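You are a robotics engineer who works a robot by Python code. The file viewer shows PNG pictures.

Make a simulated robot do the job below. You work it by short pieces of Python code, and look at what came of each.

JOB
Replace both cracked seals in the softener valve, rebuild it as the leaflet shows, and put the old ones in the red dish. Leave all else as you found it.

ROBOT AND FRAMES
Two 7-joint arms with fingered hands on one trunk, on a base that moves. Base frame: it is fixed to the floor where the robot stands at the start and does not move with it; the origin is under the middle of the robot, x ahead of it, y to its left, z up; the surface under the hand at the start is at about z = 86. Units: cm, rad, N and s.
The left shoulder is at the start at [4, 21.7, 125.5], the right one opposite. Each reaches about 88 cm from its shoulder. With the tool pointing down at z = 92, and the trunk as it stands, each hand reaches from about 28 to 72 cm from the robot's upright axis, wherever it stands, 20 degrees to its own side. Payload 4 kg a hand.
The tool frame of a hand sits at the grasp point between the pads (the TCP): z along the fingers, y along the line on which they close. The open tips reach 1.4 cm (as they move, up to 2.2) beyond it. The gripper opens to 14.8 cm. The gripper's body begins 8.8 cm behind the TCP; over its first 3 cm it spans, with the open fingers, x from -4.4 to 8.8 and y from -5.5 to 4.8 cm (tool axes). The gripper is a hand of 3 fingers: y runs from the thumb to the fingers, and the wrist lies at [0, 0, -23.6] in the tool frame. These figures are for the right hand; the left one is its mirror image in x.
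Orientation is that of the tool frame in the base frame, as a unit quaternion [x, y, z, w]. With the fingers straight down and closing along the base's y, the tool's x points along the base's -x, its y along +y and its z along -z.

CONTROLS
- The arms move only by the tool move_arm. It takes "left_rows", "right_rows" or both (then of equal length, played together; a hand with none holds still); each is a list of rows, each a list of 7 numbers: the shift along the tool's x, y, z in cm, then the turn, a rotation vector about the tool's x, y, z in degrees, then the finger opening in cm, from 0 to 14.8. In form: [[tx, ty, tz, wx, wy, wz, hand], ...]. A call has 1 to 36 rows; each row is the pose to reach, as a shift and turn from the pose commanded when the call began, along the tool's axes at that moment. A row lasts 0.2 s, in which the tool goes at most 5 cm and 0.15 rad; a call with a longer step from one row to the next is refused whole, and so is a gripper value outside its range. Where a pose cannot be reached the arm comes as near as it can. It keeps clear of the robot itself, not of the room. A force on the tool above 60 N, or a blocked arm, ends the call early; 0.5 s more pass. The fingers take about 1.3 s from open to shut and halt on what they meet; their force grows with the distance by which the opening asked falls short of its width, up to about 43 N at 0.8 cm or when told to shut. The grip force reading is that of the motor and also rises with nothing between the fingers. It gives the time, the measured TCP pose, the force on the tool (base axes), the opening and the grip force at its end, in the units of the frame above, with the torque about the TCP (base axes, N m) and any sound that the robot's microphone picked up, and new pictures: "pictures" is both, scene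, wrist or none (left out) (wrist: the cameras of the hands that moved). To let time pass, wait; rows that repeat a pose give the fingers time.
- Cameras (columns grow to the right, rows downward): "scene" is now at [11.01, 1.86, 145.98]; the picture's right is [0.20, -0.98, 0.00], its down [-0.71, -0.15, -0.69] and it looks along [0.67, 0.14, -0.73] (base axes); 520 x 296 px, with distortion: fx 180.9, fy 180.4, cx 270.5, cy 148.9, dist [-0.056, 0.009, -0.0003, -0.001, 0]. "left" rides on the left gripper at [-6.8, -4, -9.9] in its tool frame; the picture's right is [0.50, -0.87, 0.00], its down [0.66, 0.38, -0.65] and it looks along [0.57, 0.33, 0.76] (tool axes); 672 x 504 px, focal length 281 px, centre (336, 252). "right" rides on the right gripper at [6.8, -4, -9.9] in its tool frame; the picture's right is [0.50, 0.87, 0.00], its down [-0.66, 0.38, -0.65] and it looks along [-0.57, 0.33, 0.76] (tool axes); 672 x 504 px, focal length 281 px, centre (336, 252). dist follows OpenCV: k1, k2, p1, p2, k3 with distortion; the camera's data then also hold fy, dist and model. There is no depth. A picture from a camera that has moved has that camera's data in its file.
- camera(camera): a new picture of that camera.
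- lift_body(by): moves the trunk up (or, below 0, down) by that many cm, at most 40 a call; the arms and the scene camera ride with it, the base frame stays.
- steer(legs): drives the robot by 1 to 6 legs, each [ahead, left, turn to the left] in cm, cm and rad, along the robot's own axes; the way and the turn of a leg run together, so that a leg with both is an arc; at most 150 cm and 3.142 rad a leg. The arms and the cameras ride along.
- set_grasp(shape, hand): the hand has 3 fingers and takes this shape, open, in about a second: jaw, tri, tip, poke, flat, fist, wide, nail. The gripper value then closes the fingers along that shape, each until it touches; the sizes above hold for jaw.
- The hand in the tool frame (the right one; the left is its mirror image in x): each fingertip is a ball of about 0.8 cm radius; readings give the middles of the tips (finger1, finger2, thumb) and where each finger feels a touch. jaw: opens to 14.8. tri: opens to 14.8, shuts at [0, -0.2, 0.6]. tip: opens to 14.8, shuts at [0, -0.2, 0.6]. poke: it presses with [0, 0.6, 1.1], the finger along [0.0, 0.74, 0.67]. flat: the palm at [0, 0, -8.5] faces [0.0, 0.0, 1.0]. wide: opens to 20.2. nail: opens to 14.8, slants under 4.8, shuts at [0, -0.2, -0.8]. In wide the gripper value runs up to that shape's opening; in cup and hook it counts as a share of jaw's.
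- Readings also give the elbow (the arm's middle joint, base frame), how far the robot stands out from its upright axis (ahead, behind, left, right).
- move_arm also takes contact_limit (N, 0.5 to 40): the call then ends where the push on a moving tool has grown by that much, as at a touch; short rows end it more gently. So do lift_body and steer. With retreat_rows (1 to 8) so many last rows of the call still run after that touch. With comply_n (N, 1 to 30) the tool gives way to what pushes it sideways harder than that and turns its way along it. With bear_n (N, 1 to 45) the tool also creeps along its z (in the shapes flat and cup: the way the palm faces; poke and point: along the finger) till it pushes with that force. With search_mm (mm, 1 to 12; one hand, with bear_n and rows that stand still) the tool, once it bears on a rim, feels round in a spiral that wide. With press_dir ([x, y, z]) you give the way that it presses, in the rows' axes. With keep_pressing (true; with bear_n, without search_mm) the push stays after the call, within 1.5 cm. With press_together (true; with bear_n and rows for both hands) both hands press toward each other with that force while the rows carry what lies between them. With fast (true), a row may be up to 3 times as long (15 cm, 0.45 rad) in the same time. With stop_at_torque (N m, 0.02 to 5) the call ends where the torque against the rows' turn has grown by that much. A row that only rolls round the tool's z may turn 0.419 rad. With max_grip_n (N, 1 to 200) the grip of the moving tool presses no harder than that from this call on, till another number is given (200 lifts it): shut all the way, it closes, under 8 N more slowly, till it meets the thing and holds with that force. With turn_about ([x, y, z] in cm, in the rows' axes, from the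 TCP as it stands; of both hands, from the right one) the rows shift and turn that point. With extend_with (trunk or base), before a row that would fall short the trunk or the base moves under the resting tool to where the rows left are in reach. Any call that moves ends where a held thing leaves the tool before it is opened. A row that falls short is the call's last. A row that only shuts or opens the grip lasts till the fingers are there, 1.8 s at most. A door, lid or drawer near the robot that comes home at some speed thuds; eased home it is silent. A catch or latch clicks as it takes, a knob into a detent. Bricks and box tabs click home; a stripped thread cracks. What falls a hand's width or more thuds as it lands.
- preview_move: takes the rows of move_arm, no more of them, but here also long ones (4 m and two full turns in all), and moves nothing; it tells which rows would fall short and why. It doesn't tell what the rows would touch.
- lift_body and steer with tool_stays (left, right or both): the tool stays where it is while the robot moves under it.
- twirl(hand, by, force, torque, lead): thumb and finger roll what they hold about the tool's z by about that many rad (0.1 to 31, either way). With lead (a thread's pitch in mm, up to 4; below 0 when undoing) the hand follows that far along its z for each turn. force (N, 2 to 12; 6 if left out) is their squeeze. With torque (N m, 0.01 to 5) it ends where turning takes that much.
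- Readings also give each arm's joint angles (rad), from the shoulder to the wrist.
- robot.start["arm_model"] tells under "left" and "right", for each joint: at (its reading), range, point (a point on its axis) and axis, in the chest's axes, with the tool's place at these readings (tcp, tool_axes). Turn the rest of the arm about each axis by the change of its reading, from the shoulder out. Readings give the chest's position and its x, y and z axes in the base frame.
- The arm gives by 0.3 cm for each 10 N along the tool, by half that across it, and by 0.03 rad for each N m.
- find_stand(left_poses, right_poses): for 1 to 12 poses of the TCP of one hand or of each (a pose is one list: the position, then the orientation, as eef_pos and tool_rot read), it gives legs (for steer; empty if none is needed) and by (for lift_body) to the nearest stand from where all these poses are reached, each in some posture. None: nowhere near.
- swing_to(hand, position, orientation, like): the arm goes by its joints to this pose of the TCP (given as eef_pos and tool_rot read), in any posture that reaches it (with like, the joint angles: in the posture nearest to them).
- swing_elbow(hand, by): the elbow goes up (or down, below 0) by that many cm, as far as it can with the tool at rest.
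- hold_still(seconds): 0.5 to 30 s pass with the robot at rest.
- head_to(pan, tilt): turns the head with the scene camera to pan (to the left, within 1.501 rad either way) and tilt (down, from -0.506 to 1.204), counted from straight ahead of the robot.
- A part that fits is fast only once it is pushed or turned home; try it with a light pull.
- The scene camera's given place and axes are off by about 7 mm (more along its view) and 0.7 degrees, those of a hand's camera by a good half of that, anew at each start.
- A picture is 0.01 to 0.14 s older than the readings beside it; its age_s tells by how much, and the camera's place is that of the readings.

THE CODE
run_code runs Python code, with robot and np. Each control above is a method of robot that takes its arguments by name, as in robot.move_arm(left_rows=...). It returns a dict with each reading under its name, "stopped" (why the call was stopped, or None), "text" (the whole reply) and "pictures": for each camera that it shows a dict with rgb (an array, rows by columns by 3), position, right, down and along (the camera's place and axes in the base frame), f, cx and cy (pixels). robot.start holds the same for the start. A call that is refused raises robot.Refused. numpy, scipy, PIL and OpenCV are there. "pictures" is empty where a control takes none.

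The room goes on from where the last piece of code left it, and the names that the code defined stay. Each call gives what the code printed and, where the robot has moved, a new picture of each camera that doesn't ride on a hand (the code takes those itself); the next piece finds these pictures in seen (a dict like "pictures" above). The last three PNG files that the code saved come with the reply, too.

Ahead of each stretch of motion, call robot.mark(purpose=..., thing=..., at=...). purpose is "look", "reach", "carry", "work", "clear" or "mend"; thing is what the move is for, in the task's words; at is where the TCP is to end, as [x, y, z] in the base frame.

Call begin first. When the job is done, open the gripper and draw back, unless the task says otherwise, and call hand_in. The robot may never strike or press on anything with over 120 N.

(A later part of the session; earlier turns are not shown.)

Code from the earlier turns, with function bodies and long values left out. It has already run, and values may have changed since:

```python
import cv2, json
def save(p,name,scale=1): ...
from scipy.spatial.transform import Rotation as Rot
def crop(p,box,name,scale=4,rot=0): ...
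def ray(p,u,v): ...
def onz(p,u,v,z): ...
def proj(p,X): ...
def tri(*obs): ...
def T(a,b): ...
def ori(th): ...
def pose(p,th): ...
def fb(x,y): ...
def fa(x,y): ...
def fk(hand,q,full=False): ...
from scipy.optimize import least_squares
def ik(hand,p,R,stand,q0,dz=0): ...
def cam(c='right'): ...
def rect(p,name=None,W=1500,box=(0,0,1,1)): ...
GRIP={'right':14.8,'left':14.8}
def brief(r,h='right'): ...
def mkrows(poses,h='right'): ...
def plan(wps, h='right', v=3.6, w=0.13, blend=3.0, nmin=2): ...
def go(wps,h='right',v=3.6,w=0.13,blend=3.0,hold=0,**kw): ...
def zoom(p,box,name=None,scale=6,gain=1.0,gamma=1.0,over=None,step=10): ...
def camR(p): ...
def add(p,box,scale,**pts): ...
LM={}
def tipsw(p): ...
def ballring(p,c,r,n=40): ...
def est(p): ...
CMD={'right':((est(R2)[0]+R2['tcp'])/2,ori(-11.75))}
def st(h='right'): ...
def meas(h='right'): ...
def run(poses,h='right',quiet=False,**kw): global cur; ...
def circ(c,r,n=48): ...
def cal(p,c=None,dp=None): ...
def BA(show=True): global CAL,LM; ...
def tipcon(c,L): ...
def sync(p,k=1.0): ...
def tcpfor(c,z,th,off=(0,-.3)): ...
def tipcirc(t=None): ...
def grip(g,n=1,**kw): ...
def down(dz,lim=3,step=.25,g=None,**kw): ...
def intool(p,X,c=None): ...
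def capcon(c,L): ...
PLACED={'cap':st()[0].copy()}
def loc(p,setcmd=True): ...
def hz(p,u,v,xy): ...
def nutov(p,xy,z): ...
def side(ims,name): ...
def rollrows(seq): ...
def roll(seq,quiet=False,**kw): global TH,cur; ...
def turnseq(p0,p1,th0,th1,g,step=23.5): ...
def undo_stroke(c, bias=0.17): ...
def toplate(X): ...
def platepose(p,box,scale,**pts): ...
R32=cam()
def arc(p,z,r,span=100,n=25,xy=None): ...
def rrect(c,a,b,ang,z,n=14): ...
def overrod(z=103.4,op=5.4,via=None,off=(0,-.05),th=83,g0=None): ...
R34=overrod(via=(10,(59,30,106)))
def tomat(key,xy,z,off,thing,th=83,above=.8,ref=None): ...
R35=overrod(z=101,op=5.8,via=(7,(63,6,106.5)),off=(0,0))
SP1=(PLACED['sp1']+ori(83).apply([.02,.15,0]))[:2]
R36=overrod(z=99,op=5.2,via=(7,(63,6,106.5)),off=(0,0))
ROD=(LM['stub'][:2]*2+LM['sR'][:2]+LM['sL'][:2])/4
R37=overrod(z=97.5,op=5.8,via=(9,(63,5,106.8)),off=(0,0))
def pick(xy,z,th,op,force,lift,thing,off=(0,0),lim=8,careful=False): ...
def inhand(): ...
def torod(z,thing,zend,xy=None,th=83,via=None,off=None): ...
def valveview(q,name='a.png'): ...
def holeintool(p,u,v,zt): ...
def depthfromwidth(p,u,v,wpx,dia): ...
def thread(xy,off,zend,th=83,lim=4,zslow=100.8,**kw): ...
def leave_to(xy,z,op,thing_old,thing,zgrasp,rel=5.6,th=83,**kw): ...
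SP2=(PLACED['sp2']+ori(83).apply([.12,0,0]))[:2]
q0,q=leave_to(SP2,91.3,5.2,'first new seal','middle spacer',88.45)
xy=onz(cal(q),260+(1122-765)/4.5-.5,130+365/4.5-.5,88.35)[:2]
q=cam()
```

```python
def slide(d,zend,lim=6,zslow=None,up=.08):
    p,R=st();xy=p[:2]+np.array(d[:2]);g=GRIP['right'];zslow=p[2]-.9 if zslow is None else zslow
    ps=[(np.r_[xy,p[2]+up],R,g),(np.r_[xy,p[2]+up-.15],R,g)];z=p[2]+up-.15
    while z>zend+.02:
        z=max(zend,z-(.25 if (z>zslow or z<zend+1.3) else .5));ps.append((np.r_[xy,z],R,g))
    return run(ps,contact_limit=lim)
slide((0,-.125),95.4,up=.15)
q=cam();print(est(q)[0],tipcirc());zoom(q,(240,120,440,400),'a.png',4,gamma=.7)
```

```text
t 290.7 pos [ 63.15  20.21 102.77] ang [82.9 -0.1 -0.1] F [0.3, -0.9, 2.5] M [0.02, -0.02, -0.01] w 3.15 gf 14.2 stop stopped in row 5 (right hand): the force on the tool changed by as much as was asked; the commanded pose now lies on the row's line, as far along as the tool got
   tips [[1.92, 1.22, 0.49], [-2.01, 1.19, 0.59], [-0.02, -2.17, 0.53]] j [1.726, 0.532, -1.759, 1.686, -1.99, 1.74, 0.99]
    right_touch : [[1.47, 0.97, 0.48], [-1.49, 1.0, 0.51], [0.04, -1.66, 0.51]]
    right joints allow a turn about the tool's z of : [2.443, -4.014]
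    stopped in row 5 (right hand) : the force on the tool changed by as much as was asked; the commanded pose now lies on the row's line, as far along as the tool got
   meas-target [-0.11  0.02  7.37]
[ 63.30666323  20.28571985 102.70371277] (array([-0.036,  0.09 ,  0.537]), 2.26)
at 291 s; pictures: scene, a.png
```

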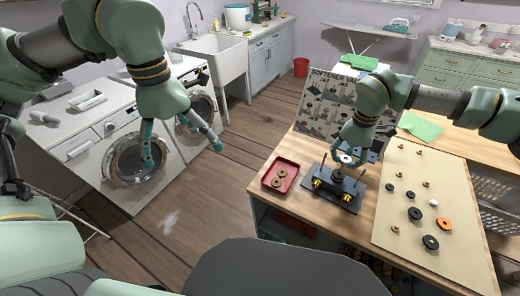

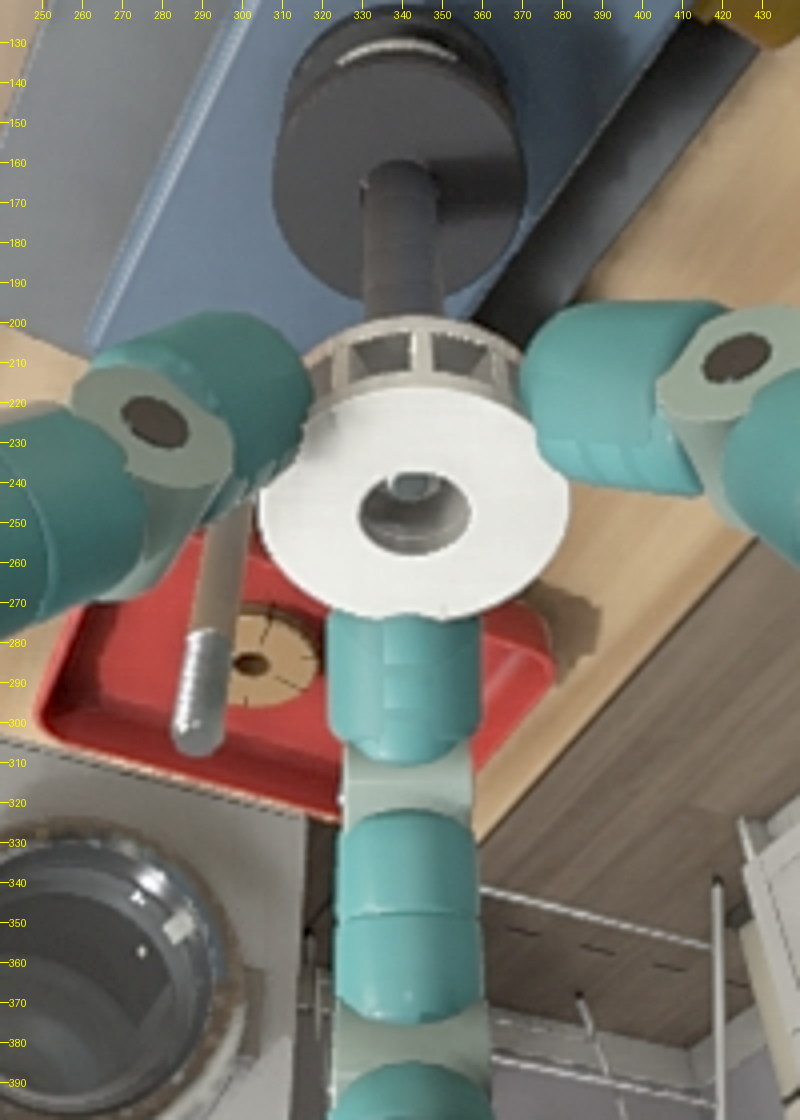

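```python
zoom(q,(260,30,520,330),'a.png',4,step=20,gamma=.8,over=[proj(cal(q),np.array([LM[k] for k in('sR','sL','stub','bFR','bFL')]))])
zoom(q,(295,185,395,285),'b.png',10,gamma=1)
```

```text
at 291 s; pictures: a.png, b.png
```

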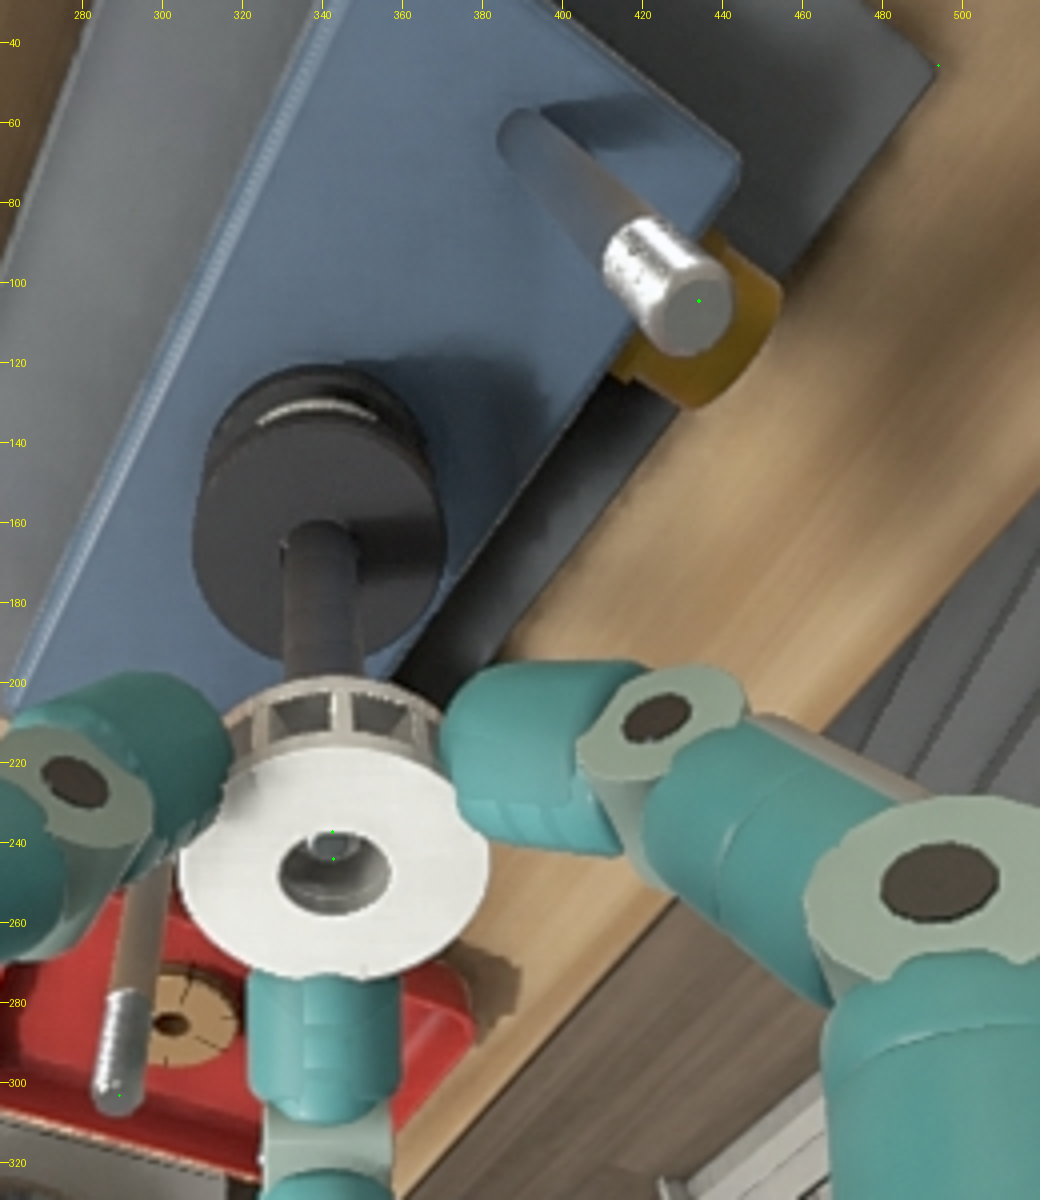

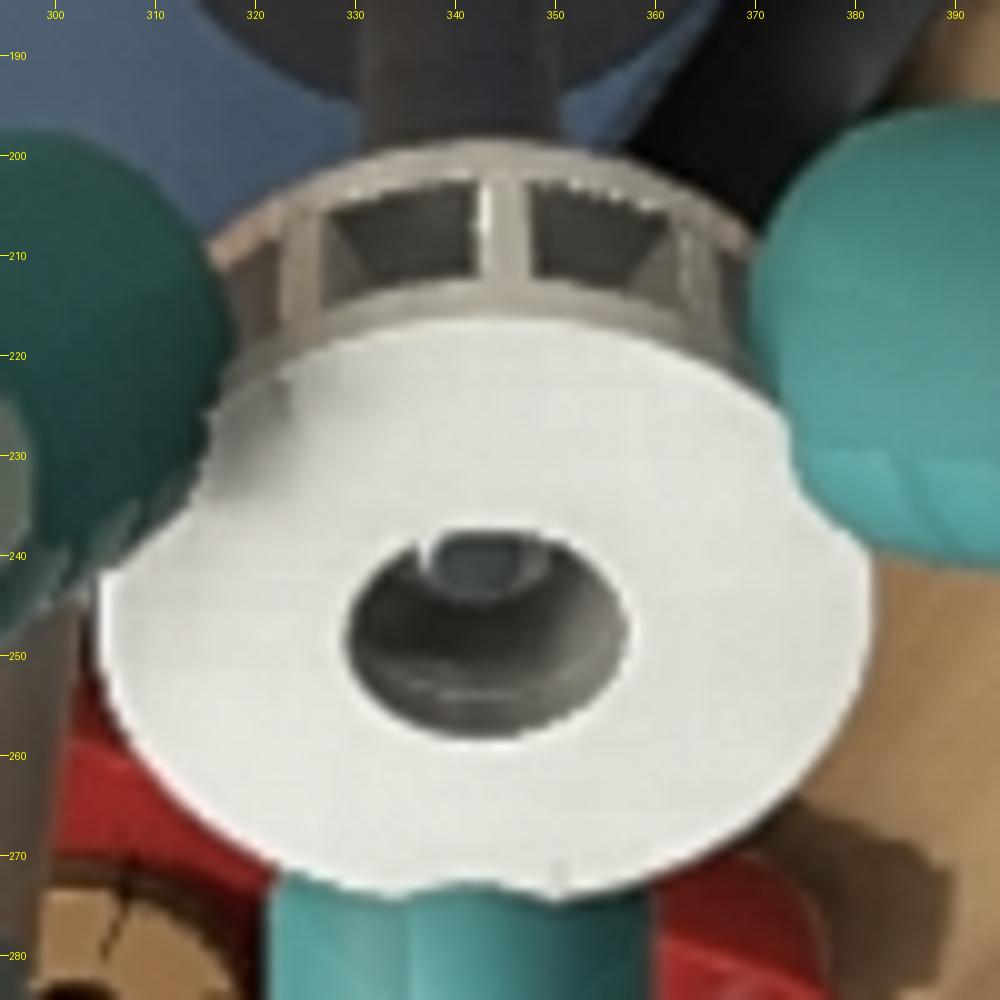

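```python
add(q,(260,30),4,sR=(693,311),sL=(117,1099),bFR=(936,72),stub=((342.1+.5-260)*4,(241.1+.5-30)*4))
loc(q,False)
from scipy.ndimage import map_coordinates
def ringfit(p,circles,x0,arcs,iters=3,tilt=True,w=2.5):
    # circles: list of (radius, dz); arcs: list of angle ranges (deg from the camera's side)
    q=cal(p);g=cv2.GaussianBlur(p['rgb'].astype(np.float32),(0,0),.6)
    a0=np.arctan2(q['position'][1]-x0[1],q['position'][0]-x0[0])
    def pts(x,da=0):
        Rr_=Rot.from_rotvec([x[3],x[4],0]);out=[]
        for (r,dz),rs in zip(circles,arcs):
            t=a0+np.radians(np.concatenate([np.arange(a,b+1,6) for a,b in rs]))+da
            out.append(x[:3]+Rr_.apply(np.stack([r*np.cos(t),r*np.sin(t),dz+0*t],1)))
        return proj(q,np.vstack(out))
    x=np.r_[x0,0,0]
    for it in range(iters):
        uv=pts(x);T=pts(x,.01)-uv;N=np.c_[-T[:,1],T[:,0]];N/=np.linalg.norm(N,axis=1)[:,None]
        ww=w if it<iters-1 else 1.5
        s=np.arange(-ww,ww+.01,.1);Sx=uv[:,None,:]+s[None,:,None]*N[:,None,:]
        I=np.stack([map_coordinates(g[...,c],[Sx[...,1],Sx[...,0]],order=3) for c in range(3)],-1)
        G=np.linalg.norm(np.gradient(I,axis=1),axis=-1);k=G.argmax(1);E=Sx[np.arange(len(k)),k];ok=(k>0)&(k<len(s)-1)
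        f=lambda x:np.r_[(((pts(x)-E)*N).sum(1))[ok],x[3:]/(.1 if tilt else 1e-4)]
        r=least_squares(f,x,loss='soft_l1',f_scale=.3,x_scale='jac');x=r.x
    tc,Rt=q['T'];print('ring',x[:3].round(2),'tilt deg',np.degrees(x[3:]).round(1),'in tool',Rt.inv().apply(x[:3]-tc).round(2),'rms',np.sqrt(np.mean(r.fun[:-2]**2)).round(2),ok.sum(),len(ok))
    return x,pts(x)
SPC=[(1.8,0),(.64,0),(1.8,-1.5)];SPA=[[(-40,40),(85,150),(-150,-85)],[(0,354)],[(-40,40)]]
x,uv=ringfit(q,SPC,[63.25,20.25,102.9],SPA)
print('bottom of hole',x[:3]+Rot.from_rotvec([x[3],x[4],0]).apply([0,0,-1.5]),'rod',ROD,LM['stub'])
zoom(q,(295,185,395,285),'b.png',10,over=[uv])
```

```text
loc [ 63.3   20.19 102.65] [ 8.294e+01 -0.000e+00 -7.000e-02] res [ 0.2  0.6  0.   0.7  0.  -0.2 -0.4 -1.4]
ring [ 63.1   20.44 102.64] tilt deg [ 0.4 -0.1] in tool [-0.22  0.23  0.  ] rms 0.25 110 110
bottom of hole [ 63.10036578  20.45003393 101.14066608] rod [63.2699051  20.18107517] [ 63.27474258  20.1749949  102.37629794]
at 291 s; pictures: b.png
```

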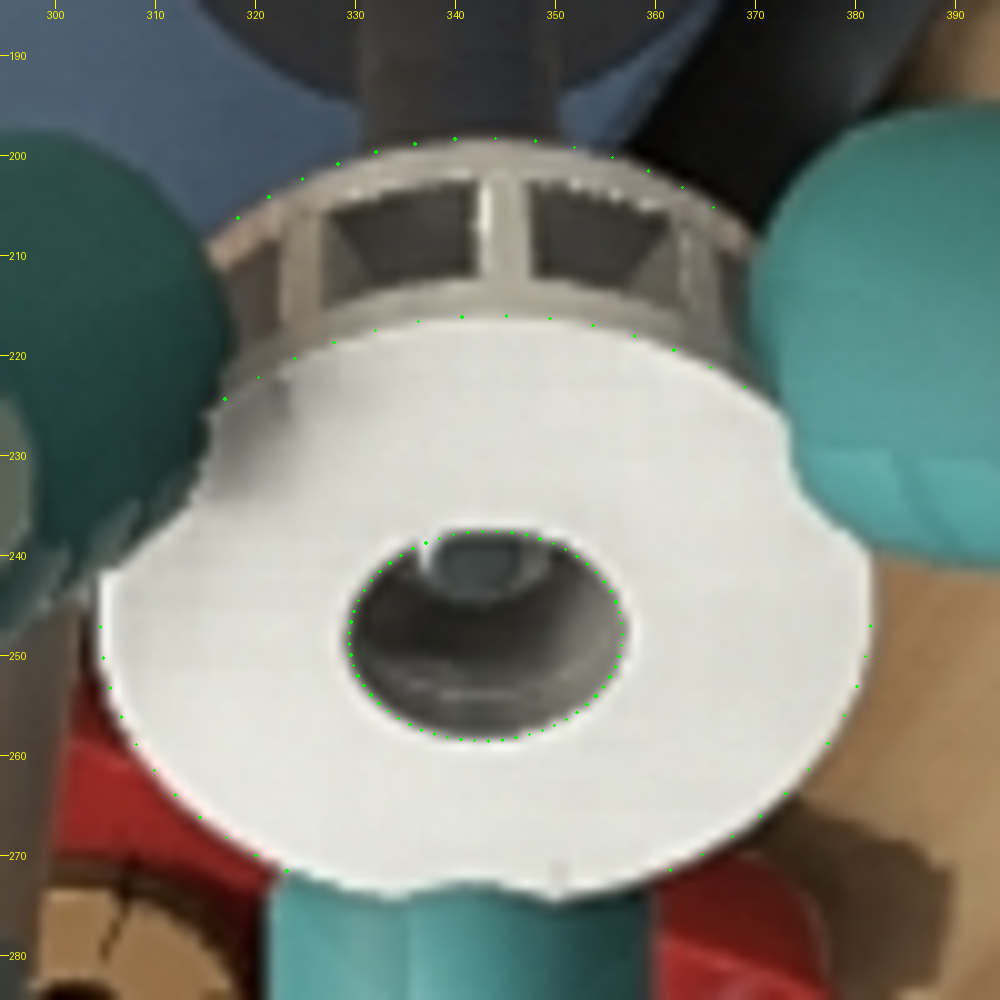

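```python
for p,z in ((R34,98.4),(R36,96.15)):
    x,uv=ringfit(p,[(1.8,0)],[ROD[0],ROD[1],z],[[(-150,150)]],tilt=False)
    o=cal(p)['position'];k=((ROD-o[:2])@(x[:2]-o[:2]))/((x[:2]-o[:2])@(x[:2]-o[:2]));print(' scale',k,'r',1.8*k,'at',(o+k*(x[:3]-o)).round(2))
for p,z in ((R32,99.1),(R35,96.85),(R37,94.5)):
    x,uv=ringfit(p,[(2.17,0)],[ROD[0],ROD[1],z],[[(80,150),(-150,-80)]],tilt=False)
    o=cal(p)['position'];k=((ROD-o[:2])@(x[:2]-o[:2]))/((x[:2]-o[:2])@(x[:2]-o[:2]));print(' scale',k,'r',2.17*k,'at',(o+k*(x[:3]-o)).round(2))
x,uv=ringfit(q,SPC,[63.25,20.25,102.9],SPA)
o=cal(q)['position']
for zt in (102.7,102.8,102.9,103.0):
    k=(zt-o[2])/(x[2]-o[2]);print(zt,(1.8*k).round(3),(o+k*(x[:3]-o)).round(2))
```

```text
ring [63.34 20.07 98.49] tilt deg [0. 0.] in tool [ 0.15 -0.07  5.12] rms 0.57 48 51
 scale 1.0164038070158081 r 1.8295268526284547 at [63.28 20.19 98.24]
ring [63.27 20.18 95.96] tilt deg [-0.  0.] in tool [-0.19  0.08  2.91] rms 0.29 48 51
 scale 1.0005182858016854 r 1.800932914443034 at [63.27 20.18 95.95]
ring [63.27 20.13 99.17] tilt deg [-0.  0.] in tool [-0.    0.08  4.25] rms 0.41 21 24
 scale 1.0060219381097881 r 2.1830676056982403 at [63.25 20.17 99.08]
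ring [63.28 20.2  96.76] tilt deg [ 0. -0.] in tool [-0.04  0.03  4.26] rms 0.35 24 24
 scale 0.9979487424248052 r 2.1655487710618275 at [63.28 20.19 96.79]
ring [63.31 20.09 94.63] tilt deg [ 0. -0.] in tool [ 0.13 -0.03  2.76] rms 0.34 24 24
 scale 1.0120091712235229 r 2.1960599015550444 at [63.27 20.18 94.47]
ring [ 63.1   20.44 102.64] tilt deg [ 0.4 -0.1] in tool [-0.22  0.23  0.  ] rms 0.25 110 110
102.7 1.789 [ 63.12  20.39 102.7 ]
102.8 1.771 [ 63.15  20.32 102.8 ]
102.9 1.753 [ 63.19  20.24 102.9 ]
103.0 1.735 [ 63.23  20.17 103.  ]
at 291 s; pictures: none, as the robot has not moved
```

```python
slide((.12,-.18),95.4,up=.15)
q=cam();print(est(q)[0],tipcirc());zoom(q,(240,120,440,400),'a.png',4,gamma=.7)
```

```text
t 295.5 pos [63.49 19.99 95.75] ang [82.9 -0.1 -0.1] F [-0.8, 1.9, -0.4] M [-0.02, -0.02, -0.01] w 2.88 gf 13.6 stop stopped in row 21 (right hand): the force on the tool changed by as much as was asked; the commanded pose now lies on the row's line, as far along as the tool got
   tips [[1.54, 0.94, 0.4], [-1.8, 0.98, 0.57], [0.0, -1.81, 0.44]] j [1.597, 0.531, -1.785, 1.67, -2.061, 1.634, 1.038]
    right_touch : [[1.44, 1.04, 0.72], [-1.58, 1.04, 0.68], [-0.02, -1.64, 0.41]]
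    right joints allow a turn about the tool's z of : [2.443, -4.014]
    stopped in row 21 (right hand) : the force on the tool changed by as much as was asked; the commanded pose now lies on the row's line, as far along as the tool got
   meas-target [ 0.22 -0.04  0.35]
[63.43625465 19.93007896 95.67114184] (array([-0.141,  0.075,  0.47 ]), 1.89)
at 295 s; pictures: scene, a.png
```

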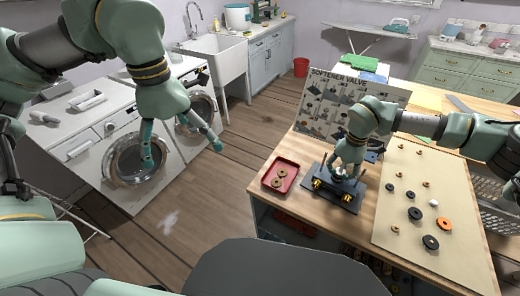

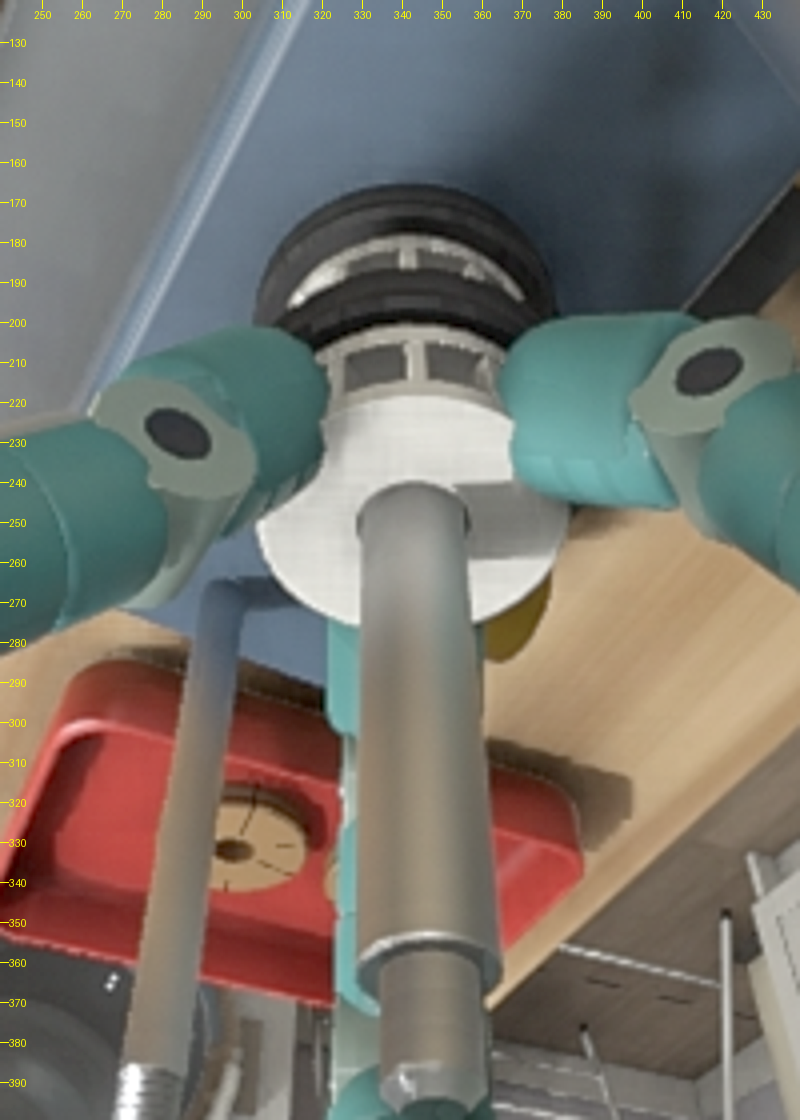

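```python
sync(q,.6)
S3=(PLACED['s3']+ori(83).apply([-.05,.08,0]))[:2]
q0,q=leave_to(S3,92.0,5.8,'middle spacer','sound third seal',89.4,rel=5.3)
x0,uv0=ringfit(q0,[(1.8,0)],[ROD[0],ROD[1],96.0],[[(-130,130)]],w=4)
SEAL=[(2.18,0),(.64,0)];SEA=[[(70,290)],[(0,354)]]
x,uv=ringfit(q,SEAL,[S3[0],S3[1],89.1],SEA,tilt=False,w=4)
side([zoom(q0,(260,130,430,320),None,4.5,gamma=.7,over=[uv0]),zoom(q,(260,130,430,320),None,4.5,gamma=.7,over=[uv])],'a.png');print(S3)
```

```text
t 300.8 pos [62.65 -7.29 92.08] ang [82.9 -0.2 -0. ] F [-0.3, 0.3, -0.9] M [-0.01, 0.0, -0.01] w 5.7 gf 0.0 stop None
   tips [[3.08, 1.8, 0.73], [-3.25, 1.8, 0.56], [-0.06, -3.68, 0.61]] j [1.616, 1.169, -1.937, 1.829, -2.072, 1.484, 0.63]
    right joints allow a turn about the tool's z of : [2.443, -3.665]
   meas-target [-0.35  0.08  0.08]
ring [63.3  20.11 95.86] tilt deg [ 0.3 -0. ] in tool [-0.31  0.2  -0.18] rms 0.23 43 44
ring [62.96 -7.37 89.15] tilt deg [-0. -0.] in tool [-0.06 -0.16  2.91] rms 0.38 97 97
[62.99986972 -7.36659884]
at 301 s; pictures: scene, a.png
```

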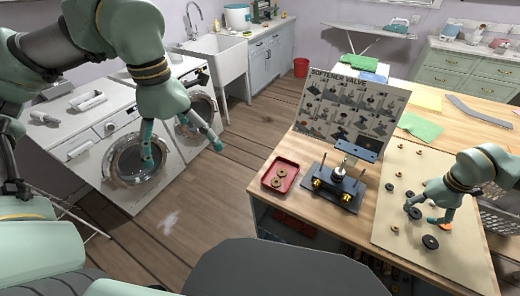

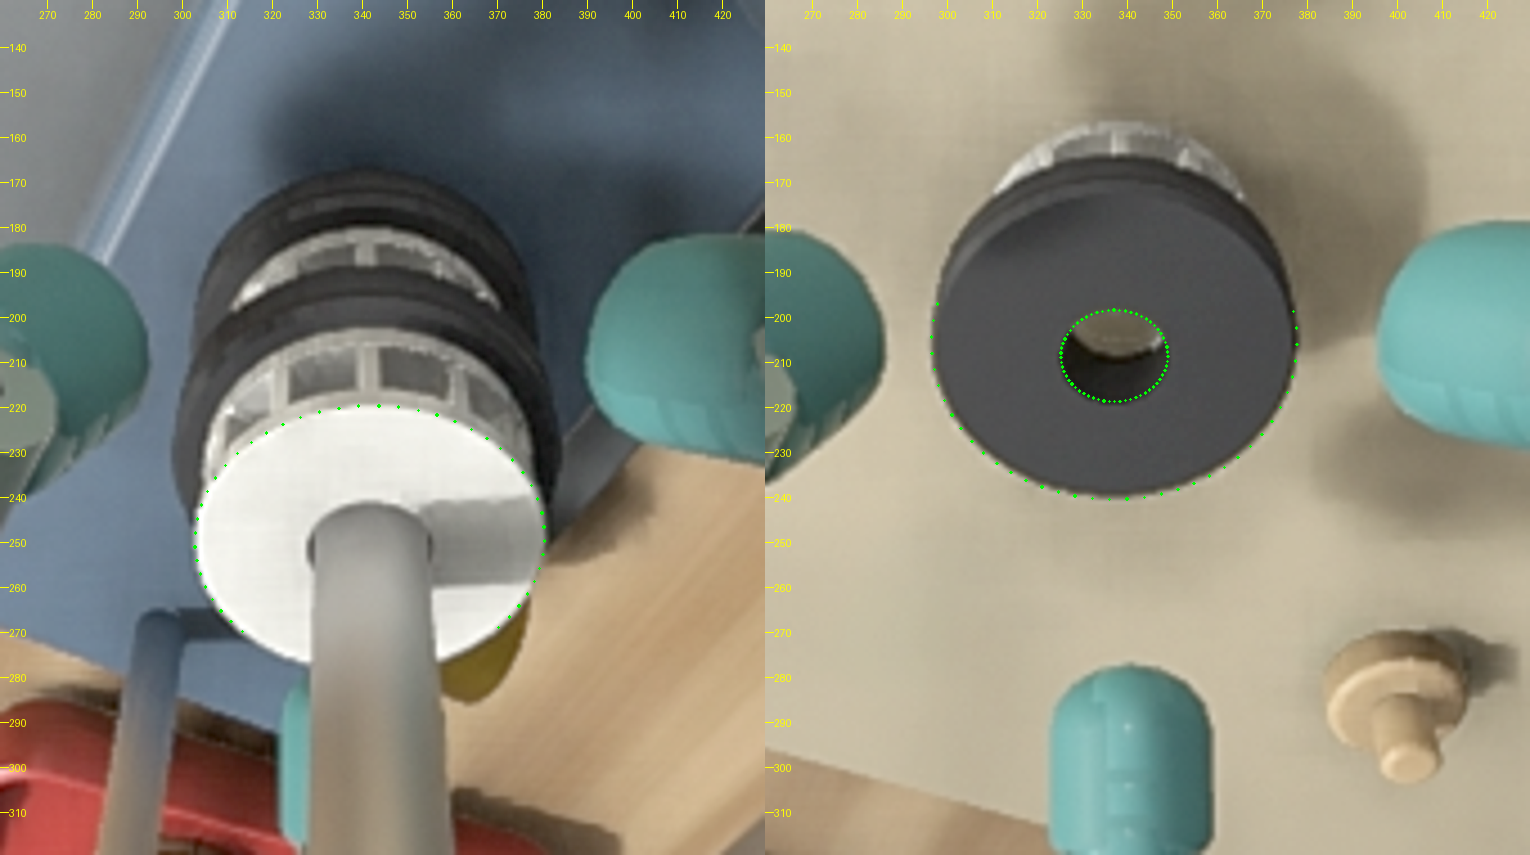

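```python
SEAH=[[(88,150),(-150,-88)],[(0,354)]]
def infit(p,circles,arcs,zt):
    tc,Rt=cal(p)['T'];x,uv=ringfit(p,circles,tc+Rt.apply([-.08,.1,zt]),arcs,w=4,iters=4);return x,uv,Rt.inv().apply(x[:3]-tc)
pa,_=pick(x[:2],89.3,83,5.6,10,0,'sound third seal')
x,uv,it=infit(pa,SEAL,SEAH,.2)
zoom(pa,(280,180,410,300),'b.png',6,gamma=.7,over=[uv])
def tostub(thing,it,h,zend,gap=.3,zsh=101.4,th=83,xy=None,ztop=102.4):
    # h: the part's height; it: its top's middle in the tool frame
    xy=ROD if xy is None else xy
    p,R=st();z1=ztop+.45+h+it[2];t=tcpfor(xy,z1,th,it[:2])
    robot.mark(purpose='carry',thing=thing,at=list(np.r_[t[:2],zend]))
    zz=max(106.3,z1+2)
    go([(p+[0,0,5],None,0),((p[0]*.4+t[0]*.6,min(6,t[1]-6),zz),th,0),(np.r_[t[:2],zz],th,0),(t,th,0)],blend=5,v=3.8,quiet=True)
    z2=zsh+gap+h+it[2];n=int(np.ceil((z1-z2)/.3))
    run([(np.r_[t[:2],z1+(z2-z1)*(i+1)/n],ori(th),0) for i in range(n)]+[(np.r_[t[:2],z2],ori(th),0)],contact_limit=3.5)
    return cam()
q=tostub('sound third seal',it,.8,97.0)
valveview(q)
```

```text
t 303.1 pos [63.   -7.29 89.32] ang [82.9 -0.2 -0. ] F [0.6, 0.1, -0.3] M [-0.04, -0.08, -0.02] w 3.9 gf 9.6 stop None
   tips [[2.24, 1.25, 0.58], [-2.39, 1.35, 0.48], [0.0, -2.5, 0.49]] j [1.546, 1.147, -1.934, 1.787, -2.075, 1.412, 0.649]
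    left_mean force : [-0.13, -0.12, 0.1]
    right_mean force : [0.03, 0.05, -0.15]
    right_touch : [[1.75, 1.07, 0.58], [-1.86, 1.19, 0.52], [0.01, -2.01, 0.5]]
    right joints allow a turn about the tool's z of : [2.443, -3.665]
   meas-target [0.04 0.08 0.02]
circ (array([-0.101,  0.104,  0.517]), 2.606)
ring [62.9  -7.11 89.19] tilt deg [-4.1 -1.3] in tool [-0.29  0.26  0.06] rms 0.44 72 82
t 308.0 pos [ 63.55  19.97 102.59] ang [82.9 -0.1 -0.1] F [-1.0, 0.6, 1.3] M [0.04, 0.03, -0.01] w 3.88 gf 10.1 stop None
   tips [[2.25, 1.44, 0.54], [-2.43, 1.41, 0.48], [0.0, -2.5, 0.49]] j [1.731, 0.536, -1.765, 1.674, -1.983, 1.738, 0.974]
    right_touch : [[1.83, 1.14, 0.59], [-1.95, 1.12, 0.54], [-0.02, -2.08, 0.48]]
    right joints allow a turn about the tool's z of : [2.443, -4.014]
   meas-target [0.05 0.11 0.03]
at 308 s; pictures: scene, b.png, a.png
```

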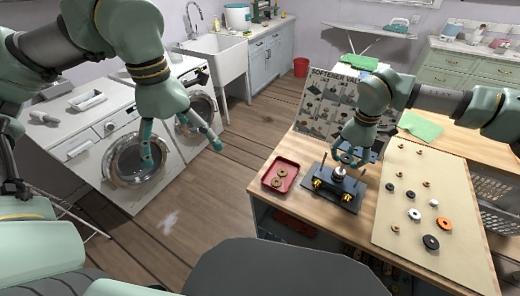

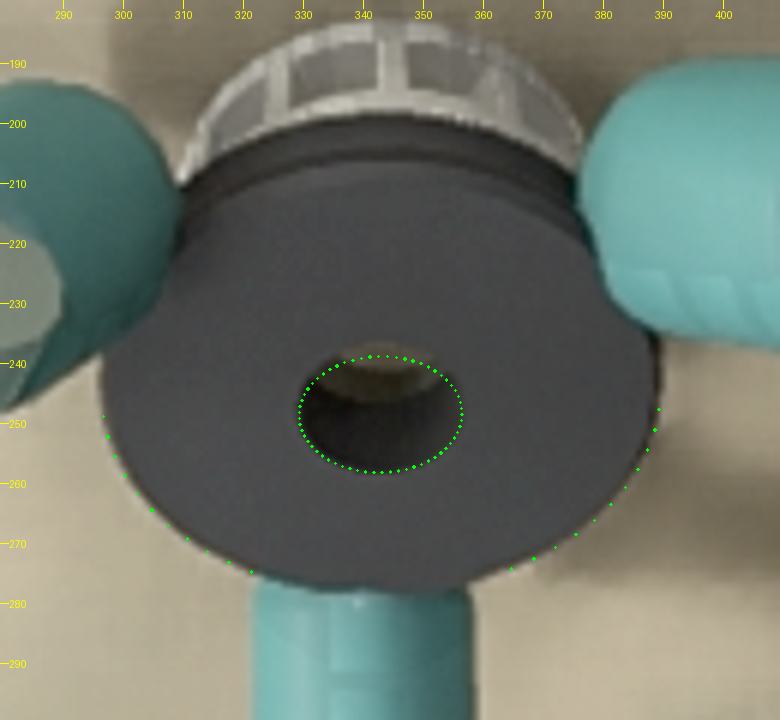

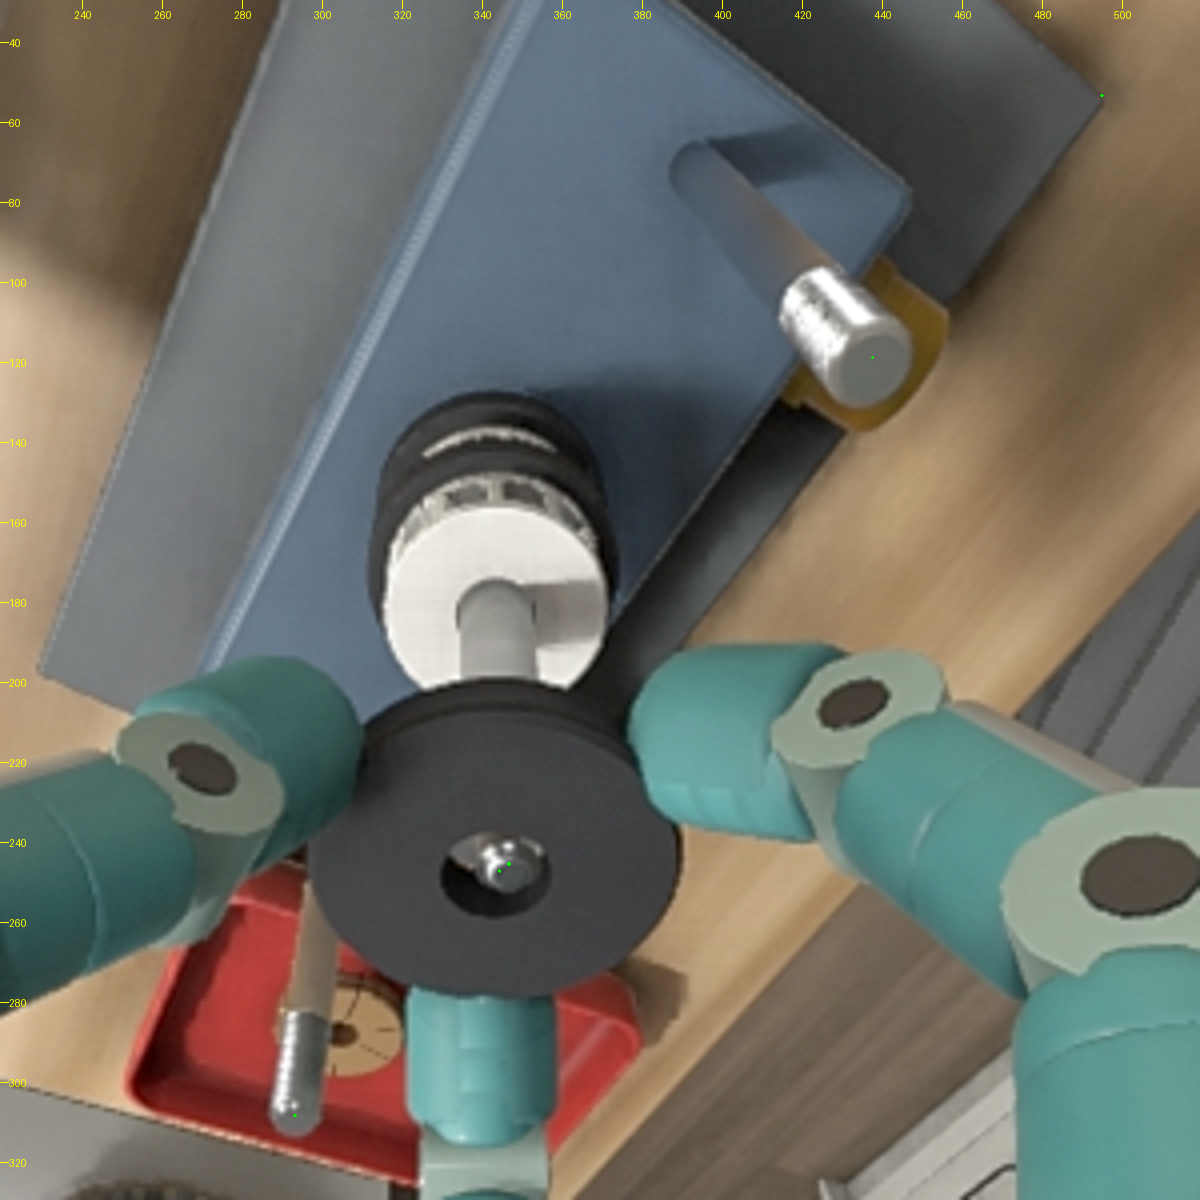

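```python
add(q,(220,30),4,sR=(869,368),sL=(295,1118),bFR=(1103,101),stub=(509,873))
loc(q,False)
tc,Rt=cal(q)['T']
x,uv=ringfit(q,SEAL,tc+Rt.apply([-.2,.2,-.05]),[[(88,150),(-150,-88)],[(50,310)]],w=3,iters=4)
x,uv=ringfit(q,SEAL,tc+Rt.apply([-.2,.2,-.05]),[[(88,150),(-150,-88)],[(50,310)]],w=3,iters=4,tilt=False)
print('need',LM['stub'][:2]-x[:2], 'stub by ray',onz(cal(q),220+509/4-.5,30+873/4-.5,102.38))
zoom(q,(285,190,400,290),'b.png',9,gamma=.7,over=[uv])
```

```text
loc [ 63.69  19.87 102.63] [ 8.302e+01 -0.000e+00  2.000e-02] res [ 0.3  0.  -0.1  0.5 -0.3 -0.1 -0.2 -0.5]
ring [ 63.43  20.2  102.58] tilt deg [-2.8 -1.2] in tool [-0.3   0.29  0.05] rms 0.41 65 66
ring [ 63.42  20.23 102.51] tilt deg [-0. -0.] in tool [-0.32  0.31  0.12] rms 0.48 65 66
need [-0.14364104 -0.05527644] stub by ray [ 63.25301695  20.19887416 102.38      ]
at 308 s; pictures: b.png
```

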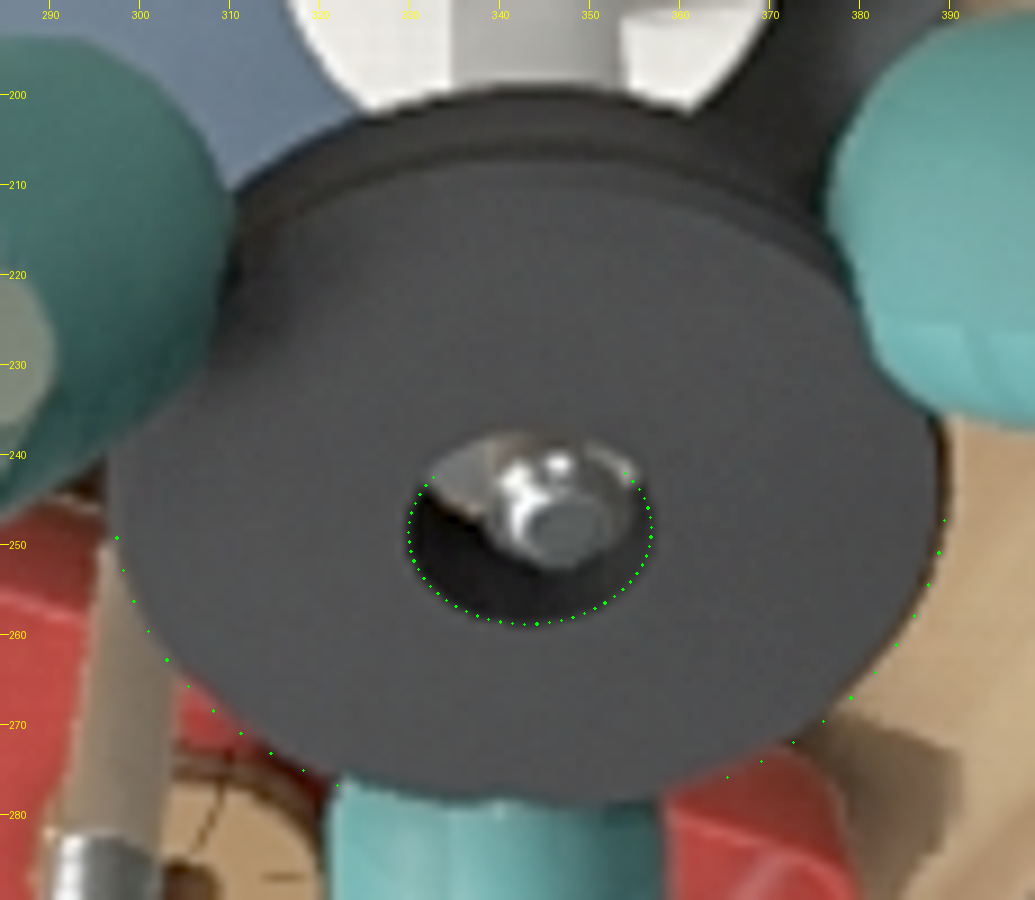

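```python
SEAL=[(2.18,-.13),(.635,0)]
x,uv=ringfit(q,SEAL,tc+Rt.apply([-.2,.2,-.05]),[[(88,150),(-150,-88)],[(50,310)]],w=3,iters=4,tilt=False)
sb=onz(cal(q),347.3,248.2,102.38);d=sb[:2]-x[:2];print(sb,d)
d=np.clip(d,-.22,.22)
slide(d,96.5,up=0,zslow=101.6,lim=5)
q=cam();print(est(q)[0],tipcirc());zoom(q,(240,120,440,400),'a.png',4,gamma=.7)
```

```text
ring [ 63.52  20.   102.8 ] tilt deg [0. 0.] in tool [-0.11  0.18 -0.17] rms 0.23 64 66
[ 63.21705782  20.21449718 102.38      ] [-0.30709988  0.21406736]
t 309.6 pos [ 63.39  20.19 102.28] ang [82.9 -0.1 -0.1] F [-0.3, 0.4, 2.3] M [-0.03, 0.02, 0.0] w 3.88 gf 9.6 stop stopped in row 6 (right hand): the force on the tool changed by as much as was asked; the commanded pose now lies on the row's line, as far along as the tool got
   tips [[2.28, 1.31, 0.54], [-2.43, 1.41, 0.48], [0.0, -2.5, 0.49]] j [1.721, 0.532, -1.765, 1.677, -1.988, 1.731, 0.986]
    right_touch : [[1.82, 1.24, 0.48], [-1.89, 1.35, 0.47], [0.02, -2.01, 0.47]]
    right joints allow a turn about the tool's z of : [2.443, -4.014]
    stopped in row 6 (right hand) : the force on the tool changed by as much as was asked; the commanded pose now lies on the row's line, as far along as the tool got
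   meas-target [0.11 0.11 5.78]
[ 63.63490302  20.16876144 101.9590506 ] (array([-0.101,  0.147,  0.503]), 2.649)
at 310 s; pictures: scene, a.png
```

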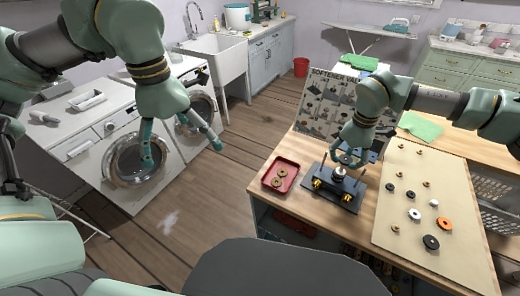

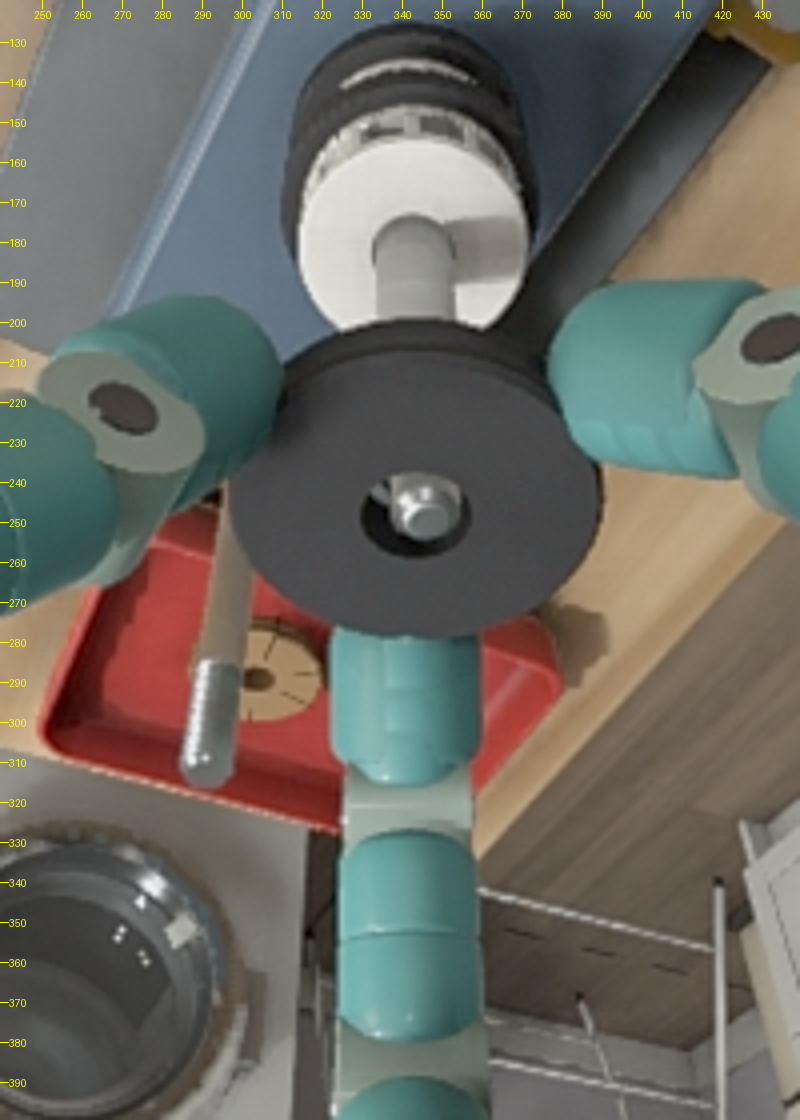

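```python
CMD['right']=((est(q)[0]+q['tcp'])/2,CMD['right'][1])
slide((-.09,-.19),96.4,up=.1,lim=5)
q=cam();print(est(q)[0],tipcirc());zoom(q,(240,120,440,400),'a.png',4,gamma=.7)
```

```text
t 313.9 pos [63.43 20.   96.7 ] ang [82.9 -0.1 -0.1] F [0.7, 0.6, -1.3] M [-0.01, 0.0, -0.02] w 3.58 gf 10.2 stop stopped in row 18 (right hand): the force on the tool changed by as much as was asked; the commanded pose now lies on the row's line, as far along as the tool got
   tips [[2.02, 1.18, 0.56], [-2.21, 1.34, 0.5], [-0.02, -2.2, 0.43]] j [1.618, 0.534, -1.784, 1.679, -2.051, 1.648, 1.037]
    right_touch : [[1.77, 1.12, 0.52], [-1.98, 1.14, 0.55], [0.02, -1.99, 0.48]]
    right joints allow a turn about the tool's z of : [2.443, -4.014]
    stopped in row 18 (right hand) : the force on the tool changed by as much as was asked; the commanded pose now lies on the row's line, as far along as the tool got
   meas-target [0.01 0.01 0.3 ]
[63.38488108 19.77961812 96.59987015] (array([-0.136,  0.176,  0.497]), 2.378)
at 314 s; pictures: scene, a.png
```

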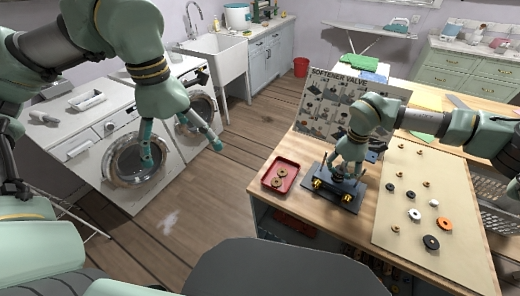

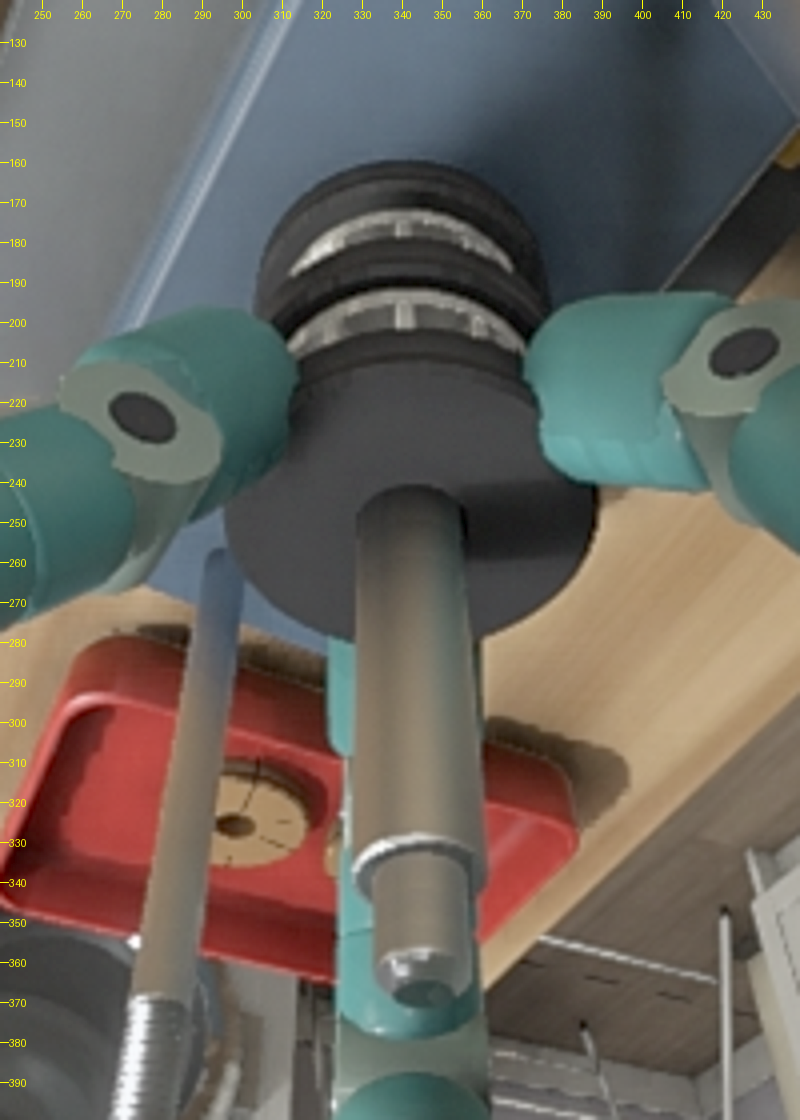

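```python
sync(q,.6)
q0,q=leave_to(SP1,91.3,5.2,'sound third seal','top spacer',88.47,rel=5.6)
x,uv=ringfit(q,SPC,[SP1[0],SP1[1],88.3],[[(-150,150)],[(0,354)],[(-50,50)]],tilt=False,w=4,iters=4);xs=x
for p,z in ((R32,99.1),(R35,96.8),(R37,94.5)):
    x_,_=ringfit(p,[(2.18,-.13)],[ROD[0],ROD[1],z+.1],[[(80,150),(-150,-80)]],tilt=False)
    o=cal(p)['position'];k=((ROD-o[:2])@(x_[:2]-o[:2]))/((x_[:2]-o[:2])@(x_[:2]-o[:2]));print(' r',2.18*k,'at',(o+k*(x_[:3]-o)).round(2))
side([zoom(q0,(260,130,430,320),None,4.5,gamma=.7),zoom(q,(260,130,430,320),None,4.5,gamma=.7,over=[uv])],'a.png')
```

```text
t 319.3 pos [62.99 -7.77 91.34] ang [82.9 -0.2 -0. ] F [0.0, -0.9, 0.4] M [-0.03, -0.01, 0.04] w 5.08 gf 0.0 stop None
   tips [[2.88, 1.72, 0.56], [-3.04, 1.64, 0.61], [0.02, -3.51, 0.67]] j [1.59, 1.171, -1.927, 1.81, -2.073, 1.468, 0.618]
    right joints allow a turn about the tool's z of : [2.443, -3.665]
   meas-target [-0.09 -0.2   0.04]
ring [62.96 -7.57 88.27] tilt deg [0. 0.] in tool [-0.31  0.07  3.07] rms 0.33 124 128
ring [63.26 20.15 99.24] tilt deg [-0.  0.] in tool [-0.03  0.09  4.18] rms 0.42 21 24
 r 2.1854955919432686 at [63.25 20.17 99.21]
ring [63.26 20.24 96.82] tilt deg [ 0. -0.] in tool [-0.07  0.05  4.2 ] rms 0.34 24 24
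 r 2.1654063030024155 at [63.28 20.19 96.92]
ring [63.29 20.13 94.69] tilt deg [ 0. -0.] in tool [ 0.09 -0.01  2.69] rms 0.34 24 24
 r 2.1942245549517847 at [63.27 20.18 94.61]
at 319 s; pictures: scene, a.png
```

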